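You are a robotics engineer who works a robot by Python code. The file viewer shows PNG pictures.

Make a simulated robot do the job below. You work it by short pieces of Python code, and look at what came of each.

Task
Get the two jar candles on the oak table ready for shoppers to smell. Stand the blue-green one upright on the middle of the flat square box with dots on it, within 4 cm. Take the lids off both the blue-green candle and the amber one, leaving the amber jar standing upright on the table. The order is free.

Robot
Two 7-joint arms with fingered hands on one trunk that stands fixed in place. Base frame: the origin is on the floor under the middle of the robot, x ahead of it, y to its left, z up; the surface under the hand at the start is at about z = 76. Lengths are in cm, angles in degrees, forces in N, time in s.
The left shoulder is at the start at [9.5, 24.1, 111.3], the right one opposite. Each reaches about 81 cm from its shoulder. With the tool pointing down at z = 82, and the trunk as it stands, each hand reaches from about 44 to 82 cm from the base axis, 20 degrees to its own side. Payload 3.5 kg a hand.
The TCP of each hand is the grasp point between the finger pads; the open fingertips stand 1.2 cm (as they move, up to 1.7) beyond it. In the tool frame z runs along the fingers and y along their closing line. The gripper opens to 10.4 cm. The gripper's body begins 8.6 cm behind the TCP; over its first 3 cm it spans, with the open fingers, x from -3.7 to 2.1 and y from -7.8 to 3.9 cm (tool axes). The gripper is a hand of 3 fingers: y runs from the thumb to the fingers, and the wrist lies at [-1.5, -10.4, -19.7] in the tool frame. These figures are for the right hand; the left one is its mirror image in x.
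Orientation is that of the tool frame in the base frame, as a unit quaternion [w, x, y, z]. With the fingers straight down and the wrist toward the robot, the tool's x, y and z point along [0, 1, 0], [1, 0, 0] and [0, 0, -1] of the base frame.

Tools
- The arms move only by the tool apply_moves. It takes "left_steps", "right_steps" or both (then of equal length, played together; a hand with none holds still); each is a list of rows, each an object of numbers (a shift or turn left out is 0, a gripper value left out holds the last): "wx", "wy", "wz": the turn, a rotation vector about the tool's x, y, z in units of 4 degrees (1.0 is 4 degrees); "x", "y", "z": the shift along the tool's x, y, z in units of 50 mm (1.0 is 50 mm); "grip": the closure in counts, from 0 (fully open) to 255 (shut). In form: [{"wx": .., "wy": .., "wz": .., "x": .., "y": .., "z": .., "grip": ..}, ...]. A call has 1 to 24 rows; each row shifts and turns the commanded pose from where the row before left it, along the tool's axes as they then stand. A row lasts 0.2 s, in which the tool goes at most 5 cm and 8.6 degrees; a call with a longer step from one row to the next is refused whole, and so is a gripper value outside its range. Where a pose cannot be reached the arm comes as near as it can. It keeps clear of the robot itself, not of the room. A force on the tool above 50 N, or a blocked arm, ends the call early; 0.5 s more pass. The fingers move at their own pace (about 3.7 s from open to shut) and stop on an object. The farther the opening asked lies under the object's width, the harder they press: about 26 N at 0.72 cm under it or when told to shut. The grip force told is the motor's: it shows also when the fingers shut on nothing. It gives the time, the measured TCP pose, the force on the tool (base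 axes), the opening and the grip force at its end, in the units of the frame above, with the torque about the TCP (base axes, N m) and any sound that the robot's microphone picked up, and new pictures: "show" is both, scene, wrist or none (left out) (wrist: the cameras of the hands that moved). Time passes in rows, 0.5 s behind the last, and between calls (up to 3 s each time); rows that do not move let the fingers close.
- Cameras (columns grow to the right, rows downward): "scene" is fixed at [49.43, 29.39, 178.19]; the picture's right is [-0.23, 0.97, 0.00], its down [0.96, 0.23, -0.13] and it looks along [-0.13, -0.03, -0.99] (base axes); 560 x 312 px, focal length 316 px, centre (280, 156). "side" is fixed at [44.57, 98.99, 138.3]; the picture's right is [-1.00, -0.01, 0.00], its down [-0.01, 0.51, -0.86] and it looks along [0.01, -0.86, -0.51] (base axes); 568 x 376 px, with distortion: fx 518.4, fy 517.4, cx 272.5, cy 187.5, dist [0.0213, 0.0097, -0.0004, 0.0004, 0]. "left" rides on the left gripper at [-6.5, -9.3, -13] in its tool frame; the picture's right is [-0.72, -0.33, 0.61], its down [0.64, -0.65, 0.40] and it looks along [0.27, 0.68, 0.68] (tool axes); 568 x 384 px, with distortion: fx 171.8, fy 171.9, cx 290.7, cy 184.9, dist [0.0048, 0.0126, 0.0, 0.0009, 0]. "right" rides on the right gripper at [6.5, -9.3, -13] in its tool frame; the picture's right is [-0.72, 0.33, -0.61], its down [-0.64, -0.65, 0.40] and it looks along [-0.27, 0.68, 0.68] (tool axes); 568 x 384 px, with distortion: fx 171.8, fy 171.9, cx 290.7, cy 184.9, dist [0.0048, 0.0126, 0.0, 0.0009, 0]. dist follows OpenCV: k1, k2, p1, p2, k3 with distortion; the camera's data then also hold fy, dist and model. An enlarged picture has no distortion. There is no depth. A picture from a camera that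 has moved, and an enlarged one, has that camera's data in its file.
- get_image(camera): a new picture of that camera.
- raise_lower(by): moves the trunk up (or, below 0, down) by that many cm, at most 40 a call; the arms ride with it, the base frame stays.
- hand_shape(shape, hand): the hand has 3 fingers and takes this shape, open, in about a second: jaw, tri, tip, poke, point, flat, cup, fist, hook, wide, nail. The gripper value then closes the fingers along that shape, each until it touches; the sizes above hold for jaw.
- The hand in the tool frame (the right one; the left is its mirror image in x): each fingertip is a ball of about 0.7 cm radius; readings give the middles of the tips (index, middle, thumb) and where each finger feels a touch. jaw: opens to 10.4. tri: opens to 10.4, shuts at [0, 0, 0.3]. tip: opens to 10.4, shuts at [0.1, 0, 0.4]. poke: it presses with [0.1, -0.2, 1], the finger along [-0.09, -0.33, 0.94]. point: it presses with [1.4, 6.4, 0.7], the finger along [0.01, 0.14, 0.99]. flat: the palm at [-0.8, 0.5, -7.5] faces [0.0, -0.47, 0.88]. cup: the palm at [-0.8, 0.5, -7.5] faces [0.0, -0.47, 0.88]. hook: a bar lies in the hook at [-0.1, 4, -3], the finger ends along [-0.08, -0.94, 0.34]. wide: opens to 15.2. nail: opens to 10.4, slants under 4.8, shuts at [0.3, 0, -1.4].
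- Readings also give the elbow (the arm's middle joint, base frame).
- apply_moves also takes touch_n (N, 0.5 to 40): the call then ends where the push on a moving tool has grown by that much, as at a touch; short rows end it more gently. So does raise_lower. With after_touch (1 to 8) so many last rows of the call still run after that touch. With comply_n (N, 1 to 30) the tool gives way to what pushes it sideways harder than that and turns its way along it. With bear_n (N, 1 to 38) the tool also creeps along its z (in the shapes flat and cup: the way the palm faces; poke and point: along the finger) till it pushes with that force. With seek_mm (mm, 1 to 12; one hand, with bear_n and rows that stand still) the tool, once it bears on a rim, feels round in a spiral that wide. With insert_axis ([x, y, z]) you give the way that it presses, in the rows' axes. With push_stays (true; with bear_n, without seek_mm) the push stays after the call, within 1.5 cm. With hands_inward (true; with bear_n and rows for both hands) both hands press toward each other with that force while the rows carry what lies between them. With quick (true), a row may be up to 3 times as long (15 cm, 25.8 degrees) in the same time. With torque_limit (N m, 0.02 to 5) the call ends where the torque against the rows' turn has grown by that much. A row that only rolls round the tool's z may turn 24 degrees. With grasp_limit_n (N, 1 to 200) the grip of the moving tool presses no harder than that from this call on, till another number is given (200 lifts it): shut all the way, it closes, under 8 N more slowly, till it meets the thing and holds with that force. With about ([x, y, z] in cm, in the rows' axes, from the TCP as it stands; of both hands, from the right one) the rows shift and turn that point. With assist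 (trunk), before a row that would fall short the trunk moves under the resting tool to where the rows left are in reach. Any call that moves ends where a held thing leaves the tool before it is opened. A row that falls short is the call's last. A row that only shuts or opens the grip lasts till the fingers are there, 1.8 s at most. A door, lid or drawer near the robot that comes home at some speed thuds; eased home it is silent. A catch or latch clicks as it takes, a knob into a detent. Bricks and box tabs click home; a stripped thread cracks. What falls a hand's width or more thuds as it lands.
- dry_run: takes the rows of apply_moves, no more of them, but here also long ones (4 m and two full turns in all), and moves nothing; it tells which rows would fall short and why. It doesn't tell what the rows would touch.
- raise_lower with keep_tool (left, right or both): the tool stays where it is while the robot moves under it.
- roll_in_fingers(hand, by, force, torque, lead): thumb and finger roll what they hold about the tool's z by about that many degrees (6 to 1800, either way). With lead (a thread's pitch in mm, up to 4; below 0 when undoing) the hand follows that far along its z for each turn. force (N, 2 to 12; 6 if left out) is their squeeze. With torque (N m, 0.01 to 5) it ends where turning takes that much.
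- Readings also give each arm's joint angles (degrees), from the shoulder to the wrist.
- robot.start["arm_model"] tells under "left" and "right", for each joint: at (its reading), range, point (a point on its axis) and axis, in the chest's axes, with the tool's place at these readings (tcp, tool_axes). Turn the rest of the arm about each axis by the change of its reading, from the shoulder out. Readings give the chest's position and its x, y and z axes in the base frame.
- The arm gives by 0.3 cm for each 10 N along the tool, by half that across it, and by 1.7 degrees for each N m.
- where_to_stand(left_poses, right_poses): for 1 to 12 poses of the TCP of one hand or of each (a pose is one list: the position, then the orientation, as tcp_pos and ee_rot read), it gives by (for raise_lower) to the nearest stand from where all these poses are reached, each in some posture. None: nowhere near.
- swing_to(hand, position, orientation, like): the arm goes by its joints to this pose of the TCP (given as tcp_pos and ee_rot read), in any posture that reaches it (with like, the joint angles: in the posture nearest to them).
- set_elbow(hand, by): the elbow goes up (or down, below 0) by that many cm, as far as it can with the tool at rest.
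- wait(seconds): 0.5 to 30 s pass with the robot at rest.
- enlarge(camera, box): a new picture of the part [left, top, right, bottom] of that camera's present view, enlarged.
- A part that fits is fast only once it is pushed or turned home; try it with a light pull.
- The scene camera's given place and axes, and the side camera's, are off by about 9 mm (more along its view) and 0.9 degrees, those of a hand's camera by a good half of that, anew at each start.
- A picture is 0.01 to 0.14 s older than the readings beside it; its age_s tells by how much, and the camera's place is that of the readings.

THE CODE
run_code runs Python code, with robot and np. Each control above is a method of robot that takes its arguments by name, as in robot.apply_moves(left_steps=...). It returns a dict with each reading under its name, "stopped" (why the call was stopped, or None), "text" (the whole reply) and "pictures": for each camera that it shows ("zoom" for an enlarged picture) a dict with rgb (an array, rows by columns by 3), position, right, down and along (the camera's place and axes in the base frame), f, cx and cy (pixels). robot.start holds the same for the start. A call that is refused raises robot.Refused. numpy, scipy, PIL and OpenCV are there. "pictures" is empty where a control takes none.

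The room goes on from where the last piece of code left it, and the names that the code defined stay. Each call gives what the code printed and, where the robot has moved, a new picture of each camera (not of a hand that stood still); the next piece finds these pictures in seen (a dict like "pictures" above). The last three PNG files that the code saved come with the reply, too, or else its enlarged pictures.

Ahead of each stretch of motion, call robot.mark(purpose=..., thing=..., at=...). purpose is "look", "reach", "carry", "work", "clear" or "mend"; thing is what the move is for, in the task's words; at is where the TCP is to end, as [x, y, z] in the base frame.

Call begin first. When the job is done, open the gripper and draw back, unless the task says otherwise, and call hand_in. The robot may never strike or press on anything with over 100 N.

Request:
begin()

```text
The code runs in /workdir/runs/start0.
time: 0.0
left_tcp_pos: [30.5, 47.71, 102.31]
left_ee_rot: [0.0, 0.707, 0.707, -0.001]
left_contact_force: [-1.0, -0.5, 0.5]
left_wrist_torque: [0.02, -0.04, 0.02]
left_grip_width: 10.38
left_finger_force: 0.0
left_shape: jaw
left_fingertips: [[-0.58, 5.83, 0.33], [1.09, 5.89, 0.38], [-0.01, -5.86, 0.19]]
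left_joint angles: [-12.5, 58.5, 78.2, 130.9, 87.2, -109.1, 10.5]
left_elbow: [4.89, 51.11, 98.98]
right_tcp_pos: [51.74, 5.01, 110.0]
right_ee_rot: [0.0, 0.707, 0.707, 0.0]
right_contact_force: [0.8, 0.5, -0.2]
right_wrist_torque: [0.0, 0.01, -0.02]
right_grip_width: 10.33
right_finger_force: 0.1
right_shape: jaw
right_fingertips: [[0.57, 5.81, 0.35], [-1.06, 5.88, 0.39], [-0.05, -5.95, 0.25]]
right_joint angles: [129.3, 4.9, -86.5, 87.3, -99.9, 92.1, -98.1]
right_elbow: [36.46, -23.84, 125.29]
trunk travel left (down, up): [-21.1, 54.3]
chest position: [7.57, -0.04, 111.66]
chest axes: [[0.9777, 0.0004, -0.2098], [-0.0004, 1.0, 0.0], [0.2098, 0.0001, 0.9777]]
at 0 s; pictures: scene, right, left, side
```

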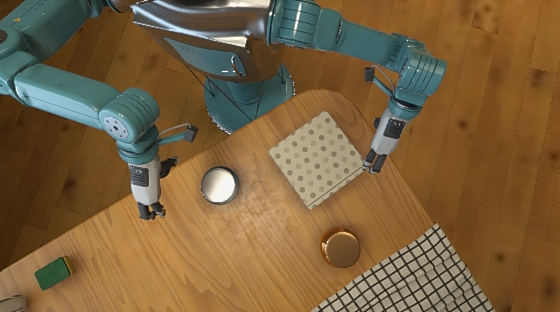

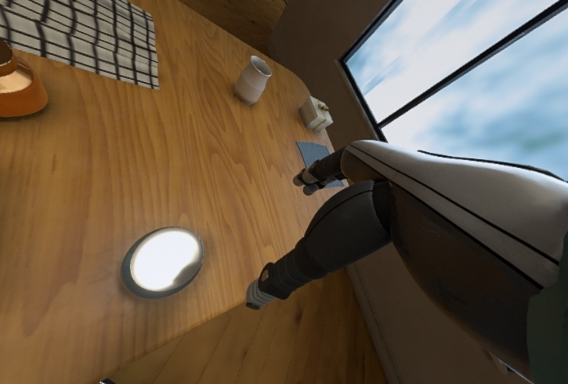

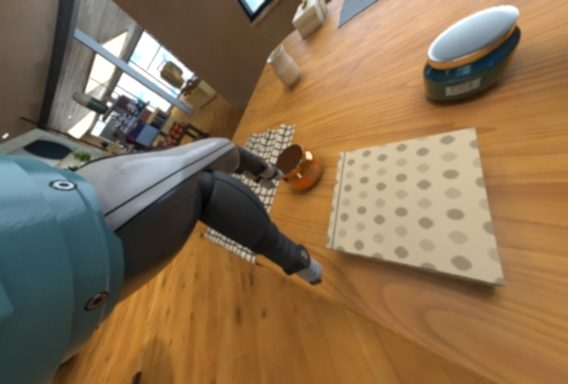

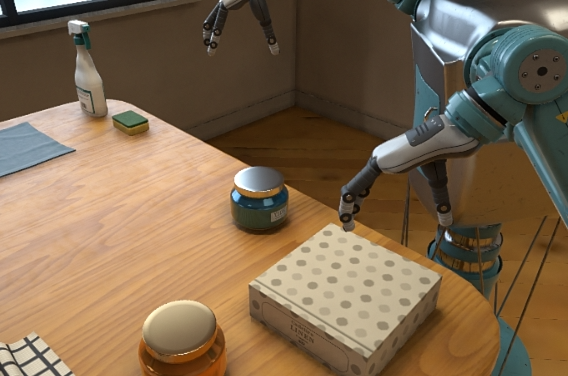

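```python
from PIL import Image
import json
print({k:(v if k not in ('pictures','text') else None) for k,v in robot.start.items()})
def save(p,name):
    Image.fromarray(p['rgb']).save(name)
def camdata(p): return {k:v for k,v in p.items() if k!='rgb'}
for k,p in robot.start['pictures'].items(): print(k,camdata(p))
z1=robot.enlarge(camera='side',box=[215,155,305,240])['pictures']['zoom']; save(z1,'z1.png'); print(camdata(z1),z1['rgb'].shape)
z2=robot.enlarge(camera='side',box=[125,286,245,376])['pictures']['zoom']; save(z2,'z2.png'); print(camdata(z2),z2['rgb'].shape)
z3=robot.enlarge(camera='left',box=[410,0,540,110])['pictures']['zoom']; save(z3,'z3.png'); print(camdata(z3),z3['rgb'].shape)
```

```text
{'stopped': None, 'text': None, 'time': 0.0, 'left_tcp_pos': [30.5, 47.71, 102.31], 'left_ee_rot': [0.0, 0.707, 0.707, -0.001], 'left_contact_force': [-1.0, -0.5, 0.5], 'left_wrist_torque': [0.02, -0.04, 0.02], 'left_grip_width': 10.38, 'left_finger_force': 0.0, 'left_shape': 'jaw', 'left_fingertips': [[-0.58, 5.83, 0.33], [1.09, 5.89, 0.38], [-0.01, -5.86, 0.19]], 'left_joint angles': [-12.5, 58.5, 78.2, 130.9, 87.2, -109.1, 10.5], 'left_elbow': [4.89, 51.11, 98.98], 'right_tcp_pos': [51.74, 5.01, 110.0], 'right_ee_rot': [0.0, 0.707, 0.707, 0.0], 'right_contact_force': [0.8, 0.5, -0.2], 'right_wrist_torque': [0.0, 0.01, -0.02], 'right_grip_width': 10.33, 'right_finger_force': 0.1, 'right_shape': 'jaw', 'right_fingertips': [[0.57, 5.81, 0.35], [-1.06, 5.88, 0.39], [-0.05, -5.95, 0.25]], 'right_joint angles': [129.3, 4.9, -86.5, 87.3, -99.9, 92.1, -98.1], 'right_elbow': [36.46, -23.84, 125.29], 'trunk travel left (down, up)': [-21.1, 54.3], 'chest position': [7.57, -0.04, 111.66], 'chest axes': [[0.9777, 0.0004, -0.2098], [-0.0004, 1.0, 0.0], [0.2098, 0.0001, 0.9777]], 'pictures':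 None, 'arm_model': {'left': {'at': [-12.46, 58.48, 78.16, 130.95, 87.21, -109.07, 10.51], 'range': [[-66.0, 170.0], [-23.0, 147.0], [-147.0, 147.0], [2.0, 144.0], [-164.0, 164.0], [-115.0, 115.0], [-172.0, 172.0]], 'point': [[2.0, 17.35, 0.0], [2.0, 24.05, 0.0], [0.98, 31.76, -4.62], [-0.31, 51.23, -13.18], [3.38, 52.51, -4.68], [10.22, 49.25, 12.67], [14.38, 49.25, 9.07]], 'axis': [[0.0, -1.0, 0.0], [0.9764, 0.0, -0.2158], [0.1128, -0.8524, 0.5105], [0.9179, -0.1073, -0.382], [-0.3613, 0.1722, -0.9164], [-0.1192, -0.9833, -0.1377], [-0.756, 0.0, 0.6546]], 'slides': [False, False, False, False, False, False, False], 'tcp': [24.57, 47.74, -4.42], 'tool_axes': [[-0.0001, 1.0, -0.0001], [0.9777, 0.0001, 0.2098], [0.2098, -0.0001, -0.9777]]}, 'right': {'at': [129.32, 4.9, -86.52, 87.33, -99.86, 92.14, -98.06], 'range': [[-66.0, 170.0], [-23.0, 147.0], [-147.0, 147.0], [2.0, 144.0], [-164.0, 164.0], [-115.0, 115.0], [-172.0, 172.0]], 'point': [[2.0, -17.35, 0.0], [2.0, -24.05, 0.0], [8.97, -24.82, 5.71], [25.33, -23.77, 19.33], [28.1, -15.33, 22.29], [29.3, 3.4, 24.76], [33.46, 3.4, 21.15]], 'axis': [[0.0, -1.0, 0.0], [0.6336, 0.0, -0.7737], [0.7708, -0.0853, 0.6313], [-0.6364, -0.0605, 0.769], [0.0634, 0.9894, 0.1303], [-0.6483, 0.1401, -0.7484], [0.7558, 0.0001, -0.6548]], 'slides': [False, False, False, False, False, False, False], 'tcp': [43.65, 4.91, 7.66], 'tool_axes': [[-0.0001, 1.0, 0.0], [0.9778, 0.0001, 0.2096], [0.2096, 0.0, -0.9778]]}}}
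scene {'position': array([ 49.43,  29.39, 178.19]), 'right': array([-0.2335,  0.9724,  0.    ]), 'down': array([ 0.9639,  0.2314, -0.1316]), 'along': array([-0.128 , -0.0307, -0.9913]), 'f': 315.7, 'cx': 280.0, 'cy': 156.0, 'age_s': 0.1}
right {'position': array([ 42.48,  11.52, 122.9 ]), 'right': array([ 0.3275, -0.7193,  0.6127]), 'down': array([-0.6518, -0.6415, -0.4046]), 'along': array([ 0.6839, -0.2669, -0.6789]), 'f': 171.8, 'cx': 290.7, 'cy': 184.9, 'fy': 171.9, 'dist': array([0.0048, 0.0126, 0.    , 0.0009, 0.    ]), 'model': 'radial', 'age_s': 0.077}
left {'position': array([ 21.36,  41.19, 115.37]), 'right': array([-0.3261, -0.7192, -0.6136]), 'down': array([-0.6528,  0.6408, -0.4042]), 'along': array([ 0.6839,  0.2687, -0.6784]), 'f': 171.8, 'cx': 290.7, 'cy': 184.9, 'fy': 171.9, 'dist': array([0.0048, 0.0126, 0.    , 0.0009, 0.    ]), 'model': 'radial', 'age_s': 0.094}
side {'position': array([ 44.57,  98.99, 138.3 ]), 'right': array([-0.9999, -0.011 ,  0.    ]), 'down': array([-0.0057,  0.5149, -0.8573]), 'along': array([ 0.0094, -0.8572, -0.5149]), 'f': 518.4, 'cx': 272.5, 'cy': 187.5, 'fy': 517.4, 'dist': array([ 0.0213,  0.0097, -0.0004,  0.0004,  0.    ]), 'model': 'radial', 'age_s': 0.07}
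{'position': array([ 44.57,  98.99, 138.3 ]), 'right': array([-0.9999, -0.011 ,  0.    ]), 'down': array([-0.0057,  0.5149, -0.8573]), 'along': array([ 0.0094, -0.8572, -0.5149]), 'f': 2290.3, 'cx': 339.0, 'cy': 143.9, 'age_s': 0.07} (377, 568, 3)
{'position': array([ 44.57,  98.99, 138.3 ]), 'right': array([-0.9999, -0.011 ,  0.    ]), 'down': array([-0.0057,  0.5149, -0.8573]), 'along': array([ 0.0094, -0.8572, -0.5149]), 'f': 2171.7, 'cx': 649.7, 'cy': -412.9, 'age_s': 0.07} (377, 568, 3)
{'position': array([ 21.36,  41.19, 115.37]), 'right': array([-0.3261, -0.7192, -0.6136]), 'down': array([-0.6528,  0.6408, -0.4042]), 'along': array([ 0.6839,  0.2687, -0.6784]), 'f': 610.6, 'cx': -336.0, 'cy': 632.8, 'age_s': 0.094} (383, 568, 3)
at 0 s; pictures: z1.png, z2.png, z3.png
```

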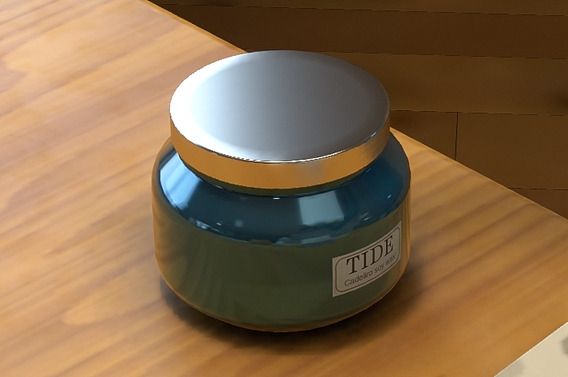

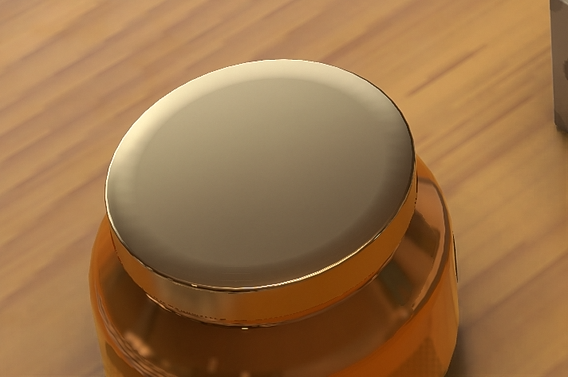

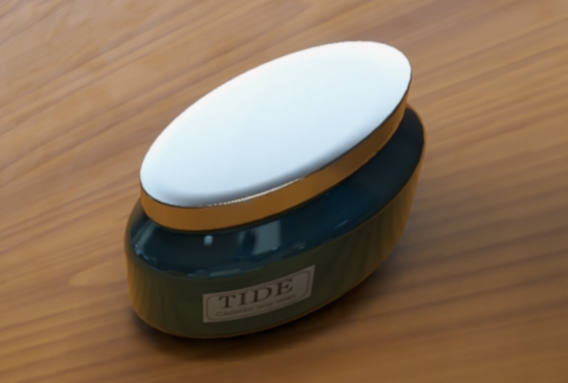

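```python
z4=robot.enlarge(camera='scene',box=[185,155,255,215])['pictures']['zoom']; save(z4,'z4.png'); print(camdata(z4),z4['rgb'].shape)
z5=robot.enlarge(camera='scene',box=[305,218,375,278])['pictures']['zoom']; save(z5,'z5.png'); print(camdata(z5),z5['rgb'].shape)
z6=robot.enlarge(camera='right',box=[105,215,220,310])['pictures']['zoom']; save(z6,'z6.png'); print(camdata(z6),z6['rgb'].shape)
```

```text
{'position': array([ 49.43,  29.39, 178.19]), 'right': array([-0.2335,  0.9724,  0.    ]), 'down': array([ 0.9639,  0.2314, -0.1316]), 'along': array([-0.128 , -0.0307, -0.9913]), 'f': 1641.5, 'cx': 592.0, 'cy': 5.2, 'age_s': 0.1} (312, 560, 3)
{'position': array([ 49.43,  29.39, 178.19]), 'right': array([-0.2335,  0.9724,  0.    ]), 'down': array([ 0.9639,  0.2314, -0.1316]), 'along': array([-0.128 , -0.0307, -0.9913]), 'f': 1641.5, 'cx': -32.0, 'cy': -322.4, 'age_s': 0.1} (312, 560, 3)
{'position': array([ 42.48,  11.52, 122.9 ]), 'right': array([ 0.3275, -0.7193,  0.6127]), 'down': array([-0.6518, -0.6415, -0.4046]), 'along': array([ 0.6839, -0.2669, -0.6789]), 'f': 696.5, 'cx': 795.3, 'cy': -119.7, 'age_s': 0.077} (383, 568, 3)
at 0 s; pictures: z4.png, z5.png, z6.png
```

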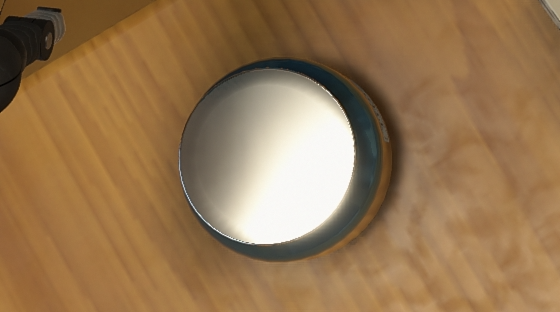

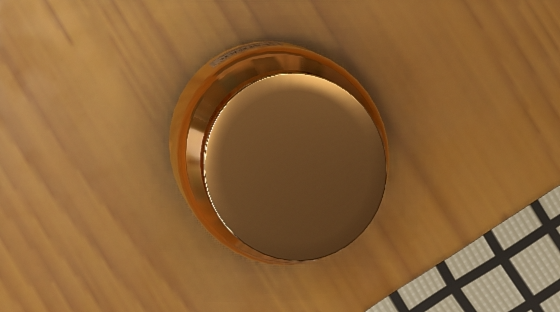

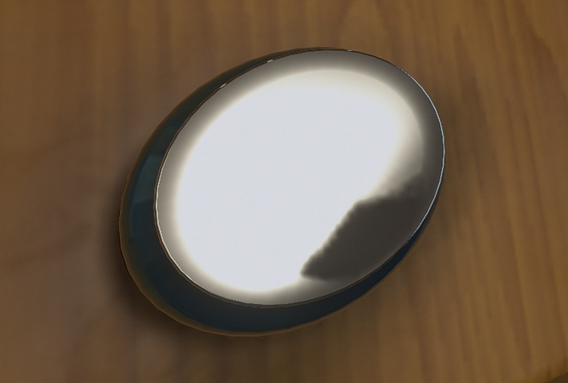

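```python
z7=robot.enlarge(camera='scene',box=[255,100,385,220])['pictures']['zoom']; save(z7,'z7.png'); print(camdata(z7),z7['rgb'].shape)
z8=robot.enlarge(camera='side',box=[230,215,460,376])['pictures']['zoom']; save(z8,'z8.png'); print(camdata(z8),z8['rgb'].shape)
z9=robot.enlarge(camera='left',box=[260,135,340,200])['pictures']['zoom']; save(z9,'z9.png'); print(camdata(z9),z9['rgb'].shape)
```

```text
{'position': array([ 49.43,  29.39, 178.19]), 'right': array([-0.2335,  0.9724,  0.    ]), 'down': array([ 0.9639,  0.2314, -0.1316]), 'along': array([-0.128 , -0.0307, -0.9913]), 'f': 820.7, 'cx': 176.0, 'cy': 145.6, 'age_s': 0.1} (312, 560, 3)
{'position': array([ 44.57,  98.99, 138.3 ]), 'right': array([-0.9999, -0.011 ,  0.    ]), 'down': array([-0.0057,  0.5149, -0.8573]), 'along': array([ 0.0094, -0.8572, -0.5149]), 'f': 1213.2, 'cx': 114.9, 'cy': -64.5, 'age_s': 0.07} (377, 568, 3)
{'position': array([ 21.36,  41.19, 115.37]), 'right': array([-0.3261, -0.7192, -0.6136]), 'down': array([-0.6528,  0.6408, -0.4042]), 'along': array([ 0.6839,  0.2687, -0.6784]), 'f': 1012.8, 'cx': 229.3, 'cy': 294.0, 'age_s': 0.094} (383, 568, 3)
at 0 s; pictures: z7.png, z8.png, z9.png
```

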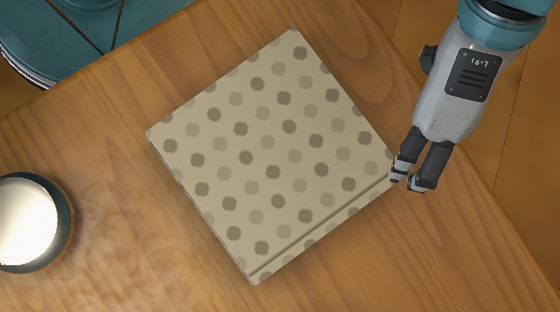

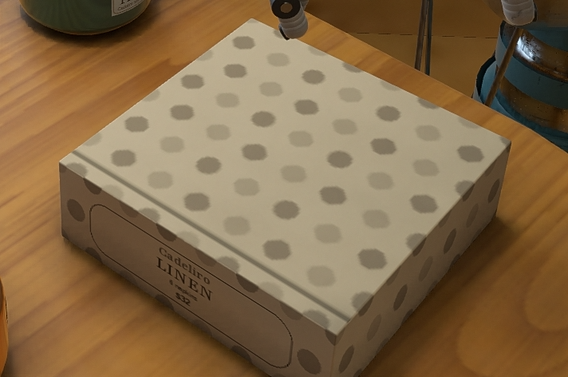

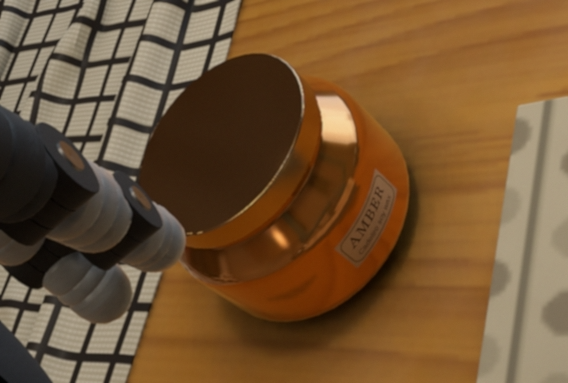

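```python
import cv2
from scipy.optimize import least_squares
from scipy.spatial.transform import Rotation as Rot
def ray(p,u,v):
    if 'dist' in p and p.get('dist') is not None:
        K=np.array([[p['f'],0,p['cx']],[0,p.get('fy',p['f']),p['cy']],[0,0,1]])
        x,y=cv2.undistortPoints(np.array([[[u,v]]],float),K,np.array(p['dist'],float))[0,0]
    else:
        x=(u-p['cx'])/p['f']; y=(v-p['cy'])/p['f']
    d=np.array(p['right'])*x+np.array(p['down'])*y+np.array(p['along'])
    return np.array(p['position'],float),d/np.linalg.norm(d)
def onz(p,u,v,z):
    o,d=ray(p,u,v); return o+d*(z-o[2])/d[2]
def proj(p,X):
    X=np.atleast_2d(X)-np.array(p['position'])
    c=np.stack([X@np.array(p['right']),X@np.array(p['down']),X@np.array(p['along'])],1)
    if 'dist' in p and p.get('dist') is not None:
        K=np.array([[p['f'],0,p['cx']],[0,p.get('fy',p['f']),p['cy']],[0,0,1]])
        return cv2.projectPoints(c,np.zeros(3),np.zeros(3),K,np.array(p['dist'],float))[0][:,0]
    return np.stack([c[:,0]/c[:,2]*p['f']+p['cx'],c[:,1]/c[:,2]*p['f']+p['cy']],1)
def tri(obs):
    A=np.zeros((3,3));b=np.zeros(3);rs=[]
    for p,u,v in obs:
        o,d=ray(p,u,v);M=np.eye(3)-np.outer(d,d);A+=M;b+=M@o;rs.append((o,M))
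    X=np.linalg.solve(A,b)
    return X.round(2),[round(float(np.linalg.norm(M@(X-o))),2) for o,M in rs]
print('box')
C=[tri([(z7,146,133),(z8,252,18)]),tri([(z7,295,27),(z8,511,141)]),tri([(z7,256,286),(z8,59,162)]),tri([(z7,402,178),(z8,339,336)])]
for c in C: print(c)
print(tri([(z4,267,156),(z1,279,106)]), tri([(z4,267,156),(z1,279,106),(z6,299,178),(z3,276,124)]))
print(tri([(z5,295,167),(z2,260,174)]), tri([(z5,295,167),(z2,260,174),(z9,220,145)]))
# lid rims
blue={'z4':(z4,[(180,160),(192,116),(225,81),(268,69),(310,79),(343,111),(355,152),(343,197),(310,232),(266,245),(222,232),(190,198)]),
'z1':(z1,[(170,105),(190,74),(230,57),(280,50),(335,58),(372,76),(390,107),(370,139),(330,157),(278,163),(225,155),(186,135)]),
'z6':(z6,[(156,205),(172,143),(220,89),(270,61),(330,50),(390,62),(430,98),(444,150),(430,210),(390,259),(330,294),(260,306),(200,288),(166,250)]),
'z3':(z3,[(140,178),(165,128),(230,81),(300,51),(360,41),(400,50),(411,75),(390,118),(330,166),(260,196),(195,208),(155,200)])}
amber={'z5':(z5,[(204,165),(216,120),(248,86),(292,73),(338,84),(372,116),(387,165),(376,212),(343,248),(298,261),(250,248),(217,213)]),
'z2':(z2,[(105,195),(122,135),(175,86),(230,64),(285,59),(345,72),(395,106),(415,160),(398,215),(350,258),(290,283),(235,289),(165,276),(120,238)]),
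'z9':(z9,[(264,54),(292,66),(304,100),(293,150),(262,197),(222,227),(190,234),(142,165),(165,112),(205,73),(235,58)])}
def fitcirc(P):
    A=np.c_[2*P[:,:2],np.ones(len(P))];s=np.linalg.lstsq(A,(P[:,:2]**2).sum(1),rcond=None)[0]
    r=np.sqrt(s[2]+s[0]**2+s[1]**2);return s[:2].round(2),round(r,2),np.std(np.linalg.norm(P[:,:2]-s[:2],axis=1)).round(3)
for name,D in (('blue',blue),('amber',amber)):
    for z in (83,84,85,86,87):
        print(name,z,[(k,)+fitcirc(np.array([onz(p,u,v,z) for u,v in pts])) for k,(p,pts) in D.items()])
```

```text
box
(array([35.88, 22.85, 85.2 ]), [0.93, 0.93])
(array([19.8 , 36.86, 85.14]), [0.78, 0.78])
(array([49.8 , 38.88, 84.93]), [0.93, 0.93])
(array([33.79, 52.64, 84.54]), [1.13, 1.13])
(array([49.12, 11.08, 87.41]), [0.92, 0.92]) (array([48.57, 10.9 , 86.68]), [1.48, 0.66, 1.26, 0.52])
(array([58.44, 49.77, 87.  ]), [0.98, 0.98]) (array([58.41, 49.72, 86.65]), [1.07, 0.92, 0.24])
blue 83 [('z4', array([50.07, 10.26]), np.float64(5.04), np.float64(0.025)), ('z1', array([48.46,  3.24]), np.float64(5.37), np.float64(0.072)), ('z6', array([48.45, 10.36]), np.float64(5.34), np.float64(0.021)), ('z3', array([52.38,  8.09]), np.float64(5.41), np.float64(0.058))]
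blue 84 [('z4', array([50.06, 10.46]), np.float64(4.99), np.float64(0.024)), ('z1', array([48.39,  4.97]), np.float64(5.27), np.float64(0.07)), ('z6', array([48.3 , 10.39]), np.float64(5.21), np.float64(0.021)), ('z3', array([51.42,  9.11]), np.float64(5.24), np.float64(0.056))]
blue 85 [('z4', array([50.05, 10.66]), np.float64(4.93), np.float64(0.024)), ('z1', array([48.32,  6.7 ]), np.float64(5.17), np.float64(0.069)), ('z6', array([48.15, 10.42]), np.float64(5.07), np.float64(0.02)), ('z3', array([50.46, 10.14]), np.float64(5.08), np.float64(0.054))]
blue 86 [('z4', array([50.05, 10.86]), np.float64(4.88), np.float64(0.024)), ('z1', array([48.25,  8.44]), np.float64(5.07), np.float64(0.068)), ('z6', array([48.  , 10.45]), np.float64(4.94), np.float64(0.02)), ('z3', array([49.5 , 11.16]), np.float64(4.91), np.float64(0.053))]
blue 87 [('z4', array([50.04, 11.07]), np.float64(4.83), np.float64(0.024)), ('z1', array([48.18, 10.17]), np.float64(4.98), np.float64(0.066)), ('z6', array([47.85, 10.48]), np.float64(4.81), np.float64(0.019)), ('z3', array([48.55, 12.18]), np.float64(4.74), np.float64(0.051))]
amber 83 [('z5', array([59.8 , 50.85]), np.float64(5.14), np.float64(0.029)), ('z2', array([58.47, 45.64]), np.float64(5.28), np.float64(0.06)), ('z9', array([62.99, 50.81]), np.float64(5.47), np.float64(0.064))]
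amber 84 [('z5', array([59.69, 50.62]), np.float64(5.08), np.float64(0.029)), ('z2', array([58.22, 46.61]), np.float64(5.18), np.float64(0.059)), ('z9', array([61.71, 50.51]), np.float64(5.31), np.float64(0.062))]
amber 85 [('z5', array([59.59, 50.39]), np.float64(5.03), np.float64(0.028)), ('z2', array([57.97, 47.57]), np.float64(5.09), np.float64(0.058)), ('z9', array([60.42, 50.22]), np.float64(5.14), np.float64(0.06))]
amber 86 [('z5', array([59.48, 50.17]), np.float64(4.98), np.float64(0.028)), ('z2', array([57.72, 48.54]), np.float64(4.99), np.float64(0.057)), ('z9', array([59.13, 49.92]), np.float64(4.97), np.float64(0.058))]
amber 87 [('z5', array([59.37, 49.94]), np.float64(4.92), np.float64(0.028)), ('z2', array([57.46, 49.5 ]), np.float64(4.9), np.float64(0.056)), ('z9', array([57.85, 49.62]), np.float64(4.8), np.float64(0.056))]
at 0 s; pictures: none, as the robot has not moved
```

```python
def quatR(q): return Rot.from_quat([q[1],q[2],q[3],q[0]]).as_matrix()
def Rquat(R):
    q=Rot.from_matrix(R).as_quat(); return [float(q[3]),float(q[0]),float(q[1]),float(q[2])]
S=robot.start
def tips(S,h):
    return np.array(S[h+'_tcp_pos'])+np.array(S[h+'_fingertips'])@quatR(S[h+'_ee_rot']).T
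def draw(p,X,name,col=(255,0,0),rad=2):
    im=p['rgb'].copy()
    for u,v in proj(p,X): cv2.circle(im,(int(round(u)),int(round(v))),rad,col,-1)
    Image.fromarray(im).save(name)
P=S['pictures']
for c in ('scene','side'):
    for h in ('left','right'): print(c,h,proj(P[c],tips(S,h)).round(1).tolist())
def enl(c,box): return robot.enlarge(camera=c,box=box)['pictures']['zoom']
a1=enl('side',[190,0,295,70]); draw(a1,tips(S,'right'),'a1.png')
a2=enl('side',[330,165,465,255]); draw(a2,tips(S,'left'),'a2.png')
a3=enl('scene',[115,150,215,230]); draw(a3,tips(S,'right'),'a3.png')
print(proj(a1,tips(S,'right')),proj(a2,tips(S,'left')),proj(a3,tips(S,'right')))
```

```text
scene left [[363.6, 162.2], [370.2, 164.1], [375.5, 117.0]]
scene right [[163.1, 208.9], [155.8, 207.4], [175.3, 155.3]]
side left [[344.9, 224.3], [345.9, 232.8], [443.2, 226.7]]
side right [[207.1, 58.6], [207.8, 56.2], [271.5, 57.3]]
[[ 93.48926433 314.8203581 ]
 [ 97.16212958 301.67619783]
 [440.25295346 307.59650735]] [[ 65.66287459 248.06235009]
 [ 69.79837885 283.32736536]
 [474.38677456 257.60681287]] [[272.55979767 229.75821074]
 [243.99018365 223.97727397]
 [320.17218034  20.6370149 ]]
at 0 s; pictures: a1.png, a2.png, a3.png
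```

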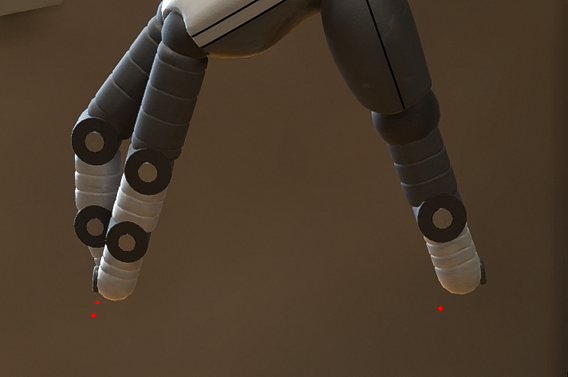

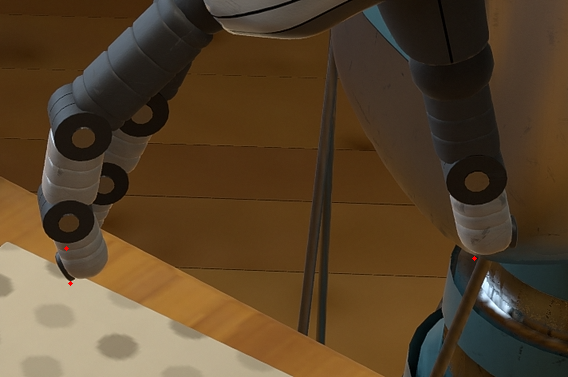

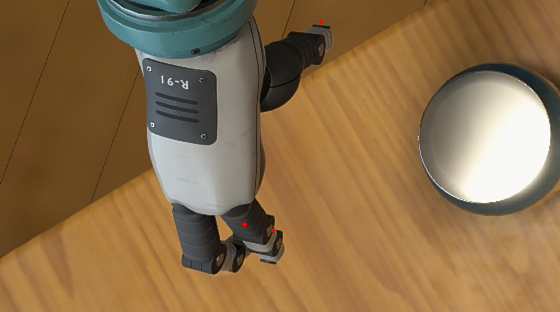

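```python
a4=enl('scene',[125,182,195,234]); draw(a4,tips(S,'right'),'a4.png')
a5=enl('scene',[340,135,410,187]); draw(a5,tips(S,'left'),'a5.png')
a6=enl('left',[300,110,530,300]); draw(a6,tips(S,'left'),'a6.png')
print(proj(a4,tips(S,'right')),proj(a5,tips(S,'left')),proj(a6,tips(S,'left')))
```

```text
[[ 298.55353487  161.47417036]
 [ 254.60028254  152.58042149]
 [ 371.80335437 -160.25074631]] [[ 211.58721728  163.23447358]
 [ 251.39608666  174.37978114]
 [ 282.80355031 -108.25819427]] [[ 28.8013638  142.04619433]
 [  9.91559758 159.32763043]
 [107.91012076 349.03458201]]
at 0 s; pictures: a4.png, a5.png, a6.png
```

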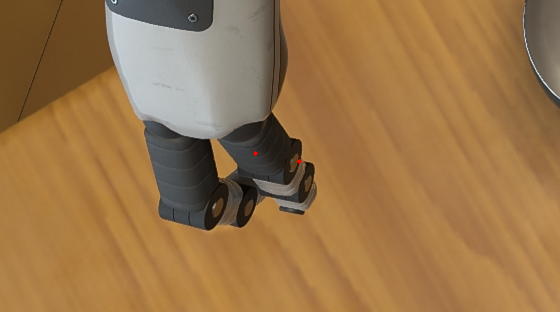

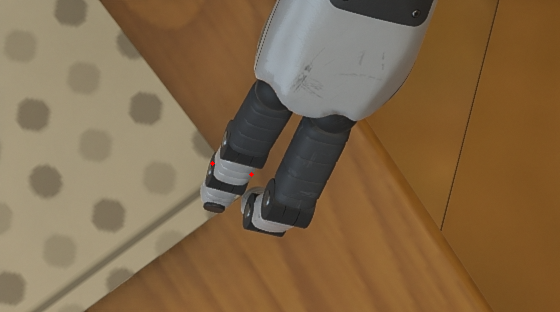

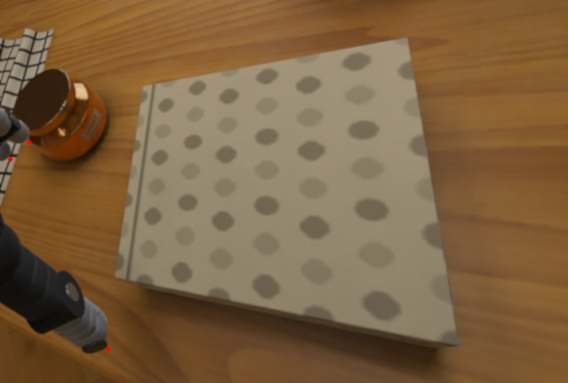

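```python
a7=enl('left',[220,140,380,300]); draw(a7,tips(S,'left'),'a7.png')
a8=enl('right',[200,160,380,320]); draw(a8,tips(S,'right'),'a8.png')
a9=enl('right',[0,20,180,140]); save(a9,'a9.png')
print(proj(a7,tips(S,'left')),proj(a8,tips(S,'right')))
```

```text
[[243.59509092  96.72969123]
 [221.16790406 117.25170723]
 [337.53816181 342.53212226]] [[307.61094796  46.88715559]
 [329.76114912  66.86624705]
 [213.85094342 295.71063082]]
at 0 s; pictures: a7.png, a8.png, a9.png
```

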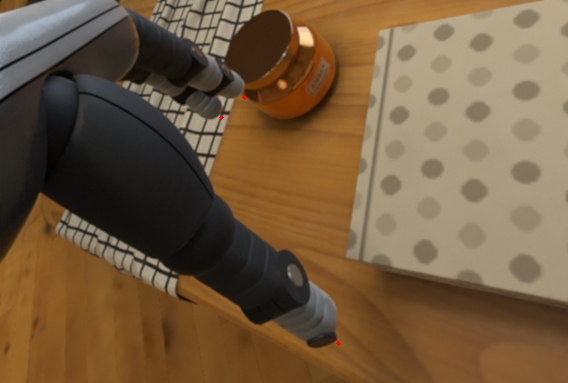

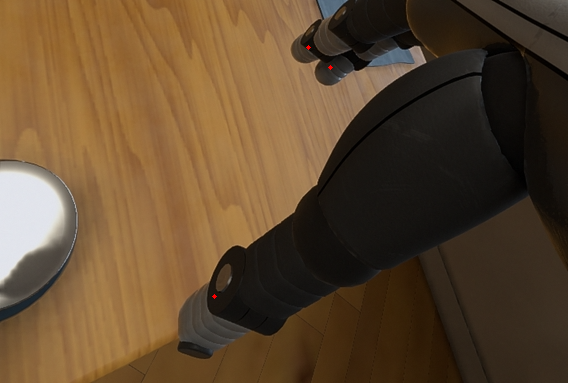

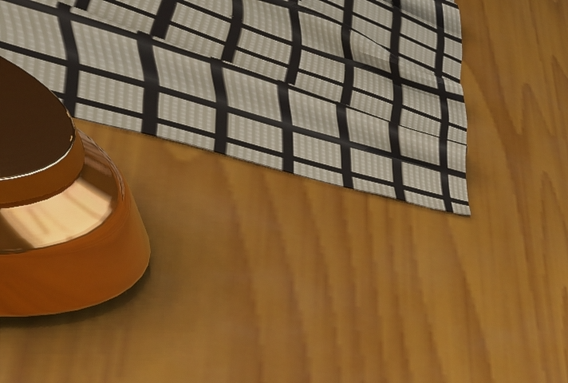

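```python
cams=['scene','side','left','right']
def corr(p,d):
    # d: shift (camera axes, cm), rotation (camera axes, deg)
    Rc=np.stack([p['right'],p['down'],p['along']],1).astype(float)
    R2=Rc@Rot.from_rotvec(np.radians(d[3:6])).as_matrix()
    q=dict(p);q['position']=np.array(p['position'])+Rc@d[:3];q['right'],q['down'],q['along']=R2.T
    return q
TL,TR=tips(S,'left'),tips(S,'right')
known=[('side',a1,TR[0],117,280),('side',a1,TR[2],459,273),('side',a2,TL[1],84,254),('side',a2,TL[2],485,228),
('scene',a4,TR[0],298,193),('scene',a3,TR[2],322,41),('scene',a5,TL[0],217,194),('scene',a5,TL[1],256,203),
('left',a7,TL[0],229,83),('left',a7,TL[1],207,105),('left',a7,TL[2],313,319),
('right',a8,TR[0],305,51),('right',a8,TR[1],328,71),('right',a8,TR[2],203,326)]
boxobs=[('scene',z7,0,1,146,133),('side',z8,0,1,252,18),('left',a6,0,1,407,38),
('scene',z7,1,1,295,27),('side',z8,1,1,511,141),('left',a6,1,1,459,345),
('scene',z7,2,1,256,286),('side',z8,2,1,59,162),('left',a6,2,1,142,86),
('side',z8,3,1,339,336),('left',a6,3,1,115,277),('side',z8,2,0,62,235),('side',z8,1,0,496,213)]
camof={'z4':'scene','z5':'scene','z1':'side','z2':'side','z6':'right','z3':'left','z9':'left'}
def rayres(p,u,v,X):
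    o,d=ray(p,u,v);w=X-o;return w-d*(w@d)
def boxc(b,i,top):
    s=[(-1,-1),(-1,1),(1,-1),(1,1)][i];c,sn=np.cos(np.radians(b[2])),np.sin(np.radians(b[2]))
    return np.array([b[0]+c*s[0]*b[3]/2-sn*s[1]*b[4]/2,b[1]+sn*s[0]*b[3]/2+c*s[1]*b[4]/2,b[5] if top else b[6]])
def res(x):
    D={c:x[6*i:6*i+6] for i,c in enumerate(cams)};b=x[24:31];r=[]
    for c in cams:
        k=1 if c in('scene','side') else 0.6
        r+=list(D[c]/(k*np.array([.55,.55,.9,.55,.55,.55])))
    for c,p,X,u,v in known: r+=list(rayres(corr(p,D[c]),u,v,X)/0.15)
    for c,p,i,t,u,v in boxobs: r+=list(rayres(corr(p,D[c]),u,v,boxc(b,i,t))/0.12)
    for Dd,l in((blue,x[31:35]),(amber,x[35:39])):
        for k,(p,pts) in Dd.items():
            pc=corr(p,D[camof[k]])
            for u,v in pts: r.append((np.linalg.norm(onz(pc,u,v,l[2])[:2]-l[:2])-l[3])/0.15)
    return np.array(r)
x0=np.r_[np.zeros(24),35,38,49,21,21,84,77,49,11,86,4.9,58,50,86,4.9]
sol=least_squares(res,x0);x=sol.x
sd=np.sqrt(np.diag(np.linalg.inv(sol.jac.T@sol.jac)))
np.set_printoptions(suppress=True,precision=2,linewidth=150)
print(x[:24].reshape(4,6));print(x[24:31],sd[24:31]);print(x[31:35],x[35:39],sd[31:39]);print(sol.cost,len(sol.fun));print(sol.fun[24:24+42].reshape(-1,3))
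CD={c:x[6*i:6*i+6] for i,c in enumerate(cams)}
```

```text
[[ 0.26 -0.53  0.29  0.47 -0.32 -0.06]
 [-0.31  0.08 -0.47 -0.72 -0.19 -0.11]
 [ 0.55  0.49 -0.71 -0.21  0.38 -0.2 ]
 [ 0.14 -0.22  0.86  0.04  0.06  0.02]]
[34.15 37.41 49.43 21.78 21.74 83.2  76.46] [0.09 0.09 0.18 0.1  0.1  0.14 0.19]
[48.86 10.25 85.45  4.96] [58.22 49.63 85.47  4.97] [0.09 0.12 0.15 0.03 0.11 0.09 0.14 0.03]
18.51990160175788 192
[[ 0.69 -0.01  0.33]
 [-0.2  -0.09  0.28]
 [-0.15 -0.12  0.21]
 [-0.3   0.1   0.03]
 [-0.18  0.15 -0.08]
 [-0.37 -0.3   0.12]
 [-0.38  0.25  0.12]
 [ 0.15  0.65  0.14]
 [-0.83  0.21 -0.91]
 [-0.44 -0.34 -0.74]
 [ 0.91 -0.59 -0.02]
 [-0.03 -0.1   0.01]
 [-0.18 -0.27 -0.04]
 [ 0.79  0.34 -0.02]]
at 0 s; pictures: none, as the robot has not moved
```

```python
BL=x[31:34].copy();AM=x[35:38].copy();BOX=x[24:31].copy()
def prof(p,c,pts,ctr):
    # closest approach of rays to the vertical axis (silhouette points)
    pc=corr(p,CD[c])
    for u,v in pts:
        o,d=ray(pc,u,v);t=((ctr[:2]-o[:2])@d[:2])/(d[:2]@d[:2]);X=o+t*d
        print((u,v),'r %.2f z %.2f'%(np.linalg.norm(X[:2]-ctr[:2]),X[2]))
def front(p,c,pts,ctr):
    pc=corr(p,CD[c])
    for u,v,r in pts:
        o,d=ray(pc,u,v);w=o[:2]-ctr[:2];a=d[:2]@d[:2];b=2*w@d[:2];cc=w@w-r*r
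        t=(-b-np.sqrt(b*b-4*a*cc))/2/a;print((u,v,r),'z %.2f'%(o+t*d)[2])
prof(z1,'side',[(170,108),(171,135),(390,110),(389,135),(152,190),(411,190),(155,250),(410,250)],BL)
front(z1,'side',[(280,163,4.96),(280,189,4.96),(280,196,4.7),(280,243,5.9),(282,332,5.7)],BL)
prof(z2,'side',[(89,275),(459,270)],AM)
front(z2,'side',[(235,289,4.96),(238,320,4.96),(240,328,4.7)],AM)
b1=enl('side',[222,160,300,212]); 
Image.fromarray(b1['rgb']).resize((1136,754),Image.LANCZOS).save('b1.png')
b2=enl('right',[0,35,70,125]); Image.fromarray(b2['rgb']).resize((1136,766),Image.LANCZOS).save('b2.png')
def Rdown(yaw):
    return Rot.from_euler('z',yaw,degrees=True).as_matrix()@np.array([[0,1,0],[1,0,0],[0,0,-1.]])
for h in ('left','right'):
    for nm,pos in (('blue',[48.86,10.25,84.8]),('box',[34.15,37.41,91.5]),('amber',[58.22,49.63,85])):
        out=[]
        for yaw in (-60,-30,0,30,60,90):
            r=robot.where_to_stand(**{h+'_poses':[pos+Rquat(Rdown(yaw))]})
            out.append((yaw,r.get('by')))
        print(h,nm,out)
print(r)
```

```text
(170, 108) r 4.99 z 85.52
(171, 135) r 5.00 z 84.09
(390, 110) r 4.97 z 85.24
(389, 135) r 4.94 z 83.91
(152, 190) r 5.98 z 81.21
(411, 190) r 5.99 z 80.98
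(155, 250) r 5.99 z 77.87
(410, 250) r 6.00 z 77.62
(280, 163, 4.96) z 85.44
(280, 189, 4.96) z 84.09
(280, 196, 4.7) z 83.56
(280, 243, 5.9) z 81.88
(282, 332, 5.7) z 76.88
(89, 275) r 5.86 z 82.79
(459, 270) r 6.15 z 79.73
(235, 289, 4.96) z 85.53
(238, 320, 4.96) z 84.12
(240, 328, 4.7) z 83.44
left blue [(-60, 0.0), (-30, 0.0), (0, 0.0), (30, 0.0), (60, 0.0), (90, 10.0)]
left box [(-60, 0.0), (-30, 0.0), (0, 10.0), (30, 20.0), (60, 10.0), (90, 10.0)]
left amber [(-60, -20.0), (-30, -20.0), (0, -10.0), (30, 0.0), (60, 0.0), (90, -10.0)]
right blue [(-60, -20.0), (-30, -10.0), (0, 0.0), (30, 0.0), (60, 0.0), (90, -10.0)]
right box [(-60, None), (-30, None), (0, None), (30, None), (60, None), (90, None)]
right amber [(-60, None), (-30, None), (0, None), (30, None), (60, None), (90, None)]
{'stopped': None, 'text': 'by: None', 'by': None, 'pictures': {}}
at 0 s; pictures: scene, side, b1.png, b2.png
```

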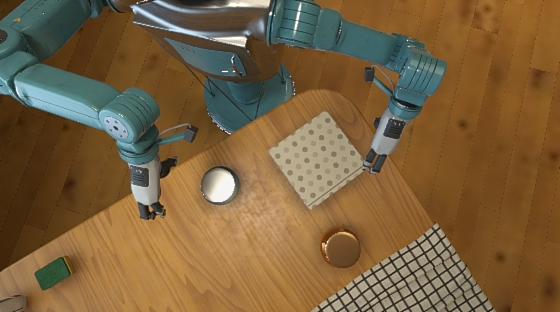

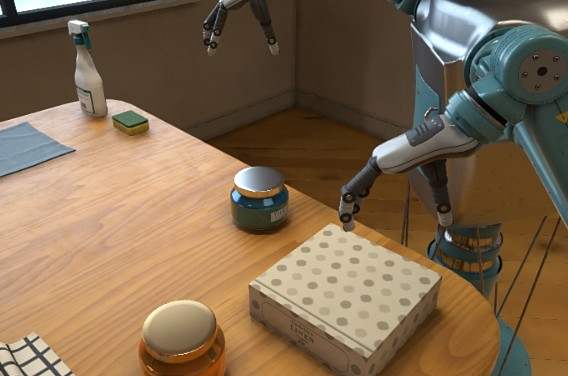

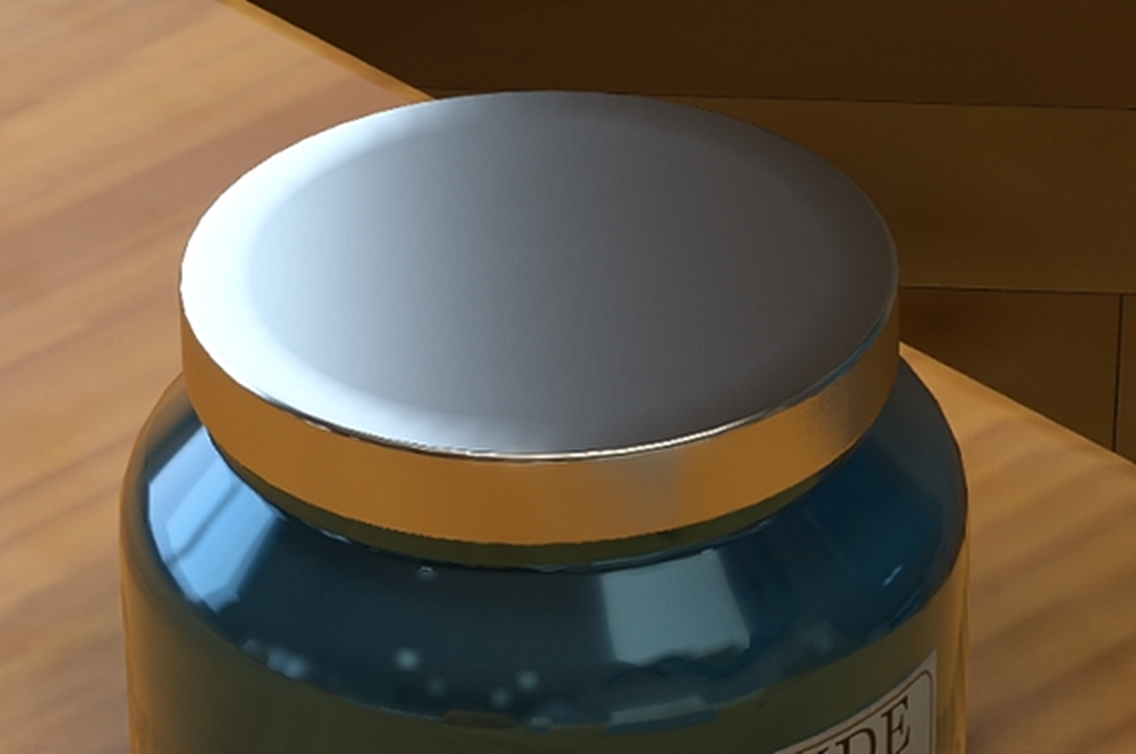

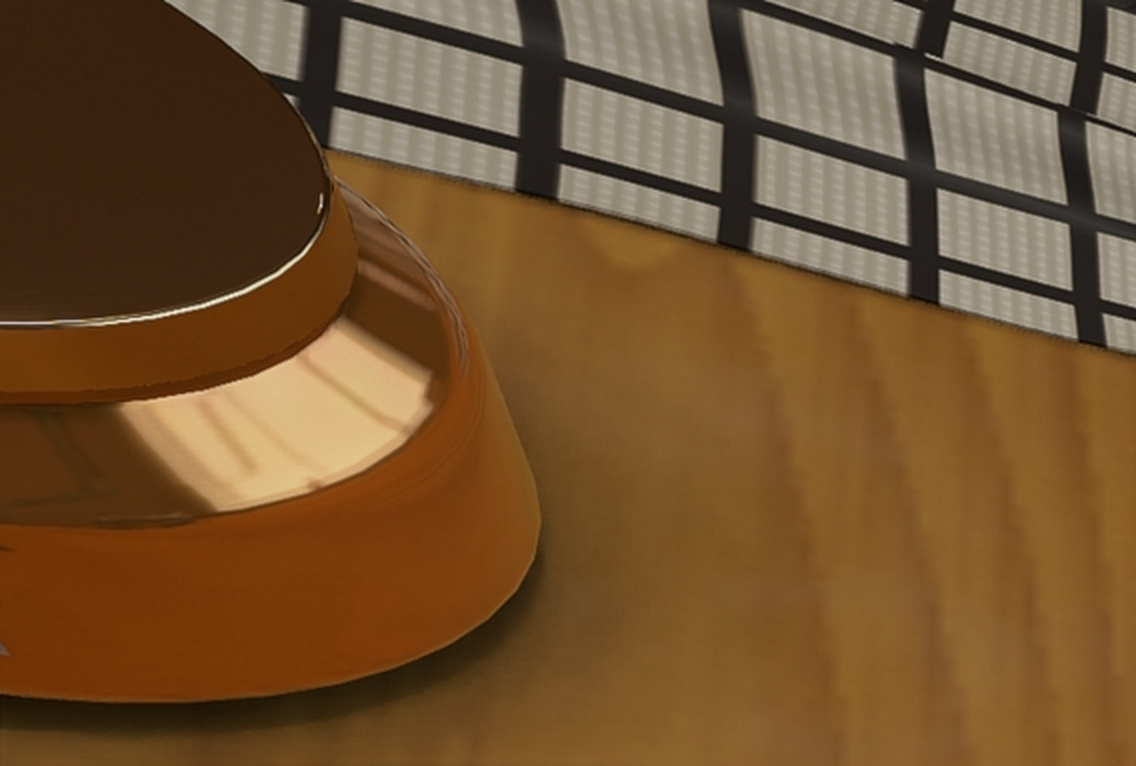

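```python
from scipy.spatial.transform import Slerp
ST=dict(robot.start)
def upd(r):
    ST.update({k:v for k,v in r.items() if k not in('pictures',)}); return r
def pose(h): return np.array(ST[h+'_tcp_pos'],float),quatR(ST[h+'_ee_rot'])
def rows_from(p,R,poses,grip=None):
    out=[]
    for i,(q,Q) in enumerate(poses):
        d=R.T@(q-p)/5; w=np.degrees(Rot.from_matrix(R.T@Q).as_rotvec())/4
        row=dict(x=float(d[0]),y=float(d[1]),z=float(d[2]),wx=float(w[0]),wy=float(w[1]),wz=float(w[2]))
        if grip is not None: row['grip']=grip
        out.append(row);p,R=q,Q
    return out
def curve(p,R,ctrl,R1,n,rot_span=(0,1),ease=True):
    # Bezier from p through control points, eased along its length
    from math import comb
    Pn=np.array([p]+[np.array(c,float) for c in ctrl]);m=len(Pn)-1
    t=np.linspace(0,1,400);B=sum(comb(m,i)*((1-t)**(m-i)*t**i)[:,None]*Pn[i] for i in range(m+1))
    s=np.r_[0,np.cumsum(np.linalg.norm(np.diff(B,axis=0),axis=1))];s/=s[-1]
    w=np.ones(n)
    if ease and n>=5: w[0]=w[-1]=.4;w[1]=w[-2]=.75
    u=np.cumsum(w)/w.sum();sl=Slerp([0,1],Rot.from_matrix([R,R1]))
    return [(np.array([np.interp(a,s,B[:,k]) for k in range(3)]),sl(float(np.clip((a-rot_span[0])/(rot_span[1]-rot_span[0]),0,1))).as_matrix()) for a in u]
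def plan(h,ctrl,R1,n,grip=None,**k):
    p,R=pose(h);return rows_from(p,R,curve(p,R,ctrl,R1,n,**k),grip)
def rep(r,h):
    print('t',r.get('time'),'stopped',r['stopped'],{k[len(h)+1:]:v for k,v in r.items() if k.startswith(h)},{k:v for k,v in r.items() if 'sound' in k or 'chest p' in k})
def dry(h,wps):
    p,R=pose(h);r=robot.dry_run(**{h+'_steps':rows_from(p,R,[(np.array(a,float),Rdown(b)) for a,b in wps])});print(r['text'])
sc=corr(P['scene'],CD['scene'])
print('edge',[onz(sc,u,v,76.3).round(1).tolist() for u,v in[(0,270),(125,196),(230,134),(300,93)]])
print('cloth',[onz(sc,u,v,76.3).round(1).tolist() for u,v in[(312,311),(437,223)]])
dry('right',[([48.86,10.37,91],0),([48.86,10.37,84.8],0),([48.86,10.37,90],0),([62,0,84],0),([62,0,77],0),([58,-12,92],0)])
for yw in (-30,-45):
    dry('left',[([40,30,101],yw/2),([48.86,10.25,92],yw),([48.86,10.25,84.5],yw),([48.86,10.25,94.5],yw),([41,24,95],yw),([34.15,37.41,94.5],yw),([34.15,37.41,91.3],yw),([34.15,37.41,97],yw),([46,43,97],0),([58.22,49.63,92],30),([58.22,49.63,84.8],30),([58.22,49.63,90],30),([60,33,86],15),([60,33,77],15),([58,33,92],15)])
```

```text
edge [[90.2, -50.6, 76.3], [59.2, -19.6, 76.3], [31.8, 7.9, 76.3], [12.7, 27.1, 76.3]]
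cloth [[79.0, 46.3, 76.3], [44.1, 78.7, 76.3]]
every row is in reach
right fingertips at the last pose, as now bent (base frame): [[63.9, -11.5, 91.7], [64.0, -13.2, 91.6], [52.2, -12.1, 91.8]]
every row is in reach
left fingertips at the last pose, as now bent (base frame): [[63.9, 34.0, 91.6], [63.6, 35.7, 91.5], [52.5, 31.5, 91.7]]
every row is in reach
left fingertips at the last pose, as now bent (base frame): [[63.9, 34.0, 91.6], [63.6, 35.6, 91.5], [52.5, 31.5, 91.7]]
at 0 s; pictures: scene, side
```

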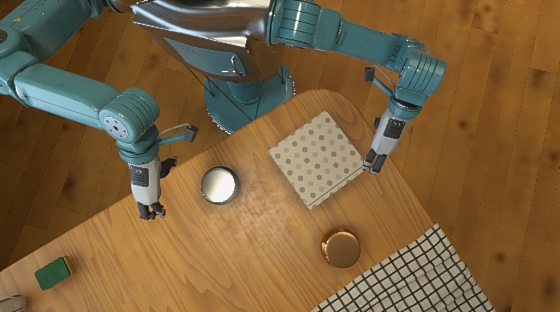

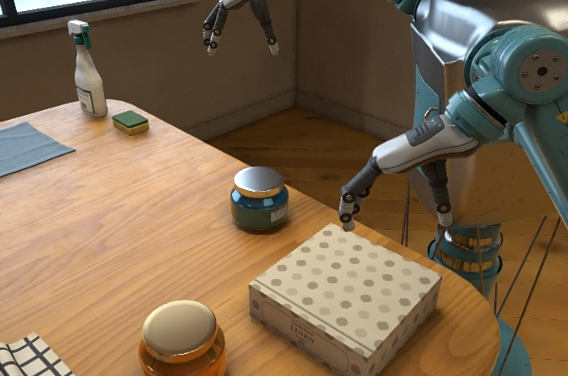

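```python
robot.mark(purpose='reach',thing='lid of the blue-green candle',at=[48.86,10.37,84.7])
r=upd(robot.hand_shape(shape='wide',hand='right'));rep(r,'right')
r=upd(robot.apply_moves(right_steps=plan('right',[[48.86,10.37,98],[48.86,10.37,87.5]],Rdown(0),9,grip=50),show='wrist'));rep(r,'right')
print(r['text'])
print(tips(ST,'right'))
def circ(c,rad,n=36): 
    a=np.linspace(0,2*np.pi,n,endpoint=False);return np.array(c)+np.c_[rad*np.cos(a),rad*np.sin(a),0*a]
def look(cam,X,name,m=20,extra=None):
    p=robot.get_image(camera=cam)['pictures'][cam];uv=proj(corr(p,CD[cam]),X);H,W=p['rgb'].shape[:2]
    box=[int(max(0,uv[:,0].min()-m)),int(max(0,uv[:,1].min()-m)),int(min(W,uv[:,0].max()+m)),int(min(H,uv[:,1].max()+m))]
    z=corr(enl(cam,box),CD[cam]);draw(z,X,name,rad=1);return z
X=np.r_[circ(BL,4.96),tips(ST,'right')]
c1=look('right',X,'c1.png');c2=look('side',X,'c2.png')
```

```text
t 0.9 stopped None {'tcp_pos': [51.74, 4.99, 110.0], 'ee_rot': [0.0, 0.707, 0.707, 0.0], 'contact_force': [-0.3, 0.5, 1.0], 'wrist_torque': [-0.02, 0.0, 0.01], 'grip_width': 14.73, 'finger_force': 0.0, 'shape': 'wide', 'fingertips': [[0.58, 8.2, -1.3], [-1.02, 8.18, -1.2], [-0.02, -8.42, -1.38]], 'joint angles': [129.3, 4.9, -86.5, 87.3, -99.9, 92.1, -98.1], 'elbow': [36.46, -23.84, 125.29]} {'chest position': [7.57, -0.04, 111.66]}
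t 3.1 stopped None {'tcp_pos': [49.01, 10.24, 87.4], 'ee_rot': [0.0, 0.707, 0.707, 0.0], 'contact_force': [0.3, -0.2, 0.1], 'wrist_torque': [0.0, 0.01, -0.03], 'grip_width': 12.23, 'finger_force': 0.0, 'shape': 'wide', 'fingertips': [[0.6, 6.85, -0.25], [-1.09, 6.8, -0.15], [0.11, -6.88, -0.36]], 'joint angles': [98.9, -3.9, -94.3, 93.5, -130.1, 91.5, -81.6], 'elbow': [39.2, -18.92, 109.37], "joints allow a turn about the tool's z of": [50.0, -70.0]} {'chest position': [7.63, -0.07, 111.6]}
time: 3.1
left_tcp_pos: [30.54, 47.7, 102.31]
left_ee_rot: [0.0, 0.707, 0.707, -0.001]
left_contact_force: [-0.2, -0.2, -0.4]
left_wrist_torque: [-0.02, -0.02, 0.0]
left_grip_width: 10.38
left_finger_force: 0.0
left_shape: jaw
left_fingertips: [[-0.58, 5.83, 0.33], [1.09, 5.89, 0.38], [-0.01, -5.86, 0.19]]
left_joint angles: [-12.4, 58.6, 78.3, 130.9, 87.3, -109.2, 10.6]
left_elbow: [4.5, 51.37, 98.81]
right_tcp_pos: [49.01, 10.24, 87.4]
right_ee_rot: [0.0, 0.707, 0.707, 0.0]
right_contact_force: [0.3, -0.2, 0.1]
right_wrist_torque: [0.0, 0.01, -0.03]
right_grip_width: 12.23
right_finger_force: 0.0
right_shape: wide
right_fingertips: [[0.6, 6.85, -0.25], [-1.09, 6.8, -0.15], [0.11, -6.88, -0.36]]
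right_joint angles: [98.9, -3.9, -94.3, 93.5, -130.1, 91.5, -81.6]
right_elbow: [39.2, -18.92, 109.37]
right joints allow a turn about the tool's z of: [50.0, -70.0]
trunk travel left (down, up): [-21.1, 54.3]
chest position: [7.63, -0.07, 111.6]
chest axes: [[0.9776, 0.0, -0.2107], [0.0, 1.0, 0.0], [0.2107, 0.0, 0.9776]]
[[55.86 10.84 87.65]
 [55.81  9.15 87.55]
 [42.13 10.35 87.76]]
at 3 s; pictures: scene, right, side, c1.png, c2.png
```

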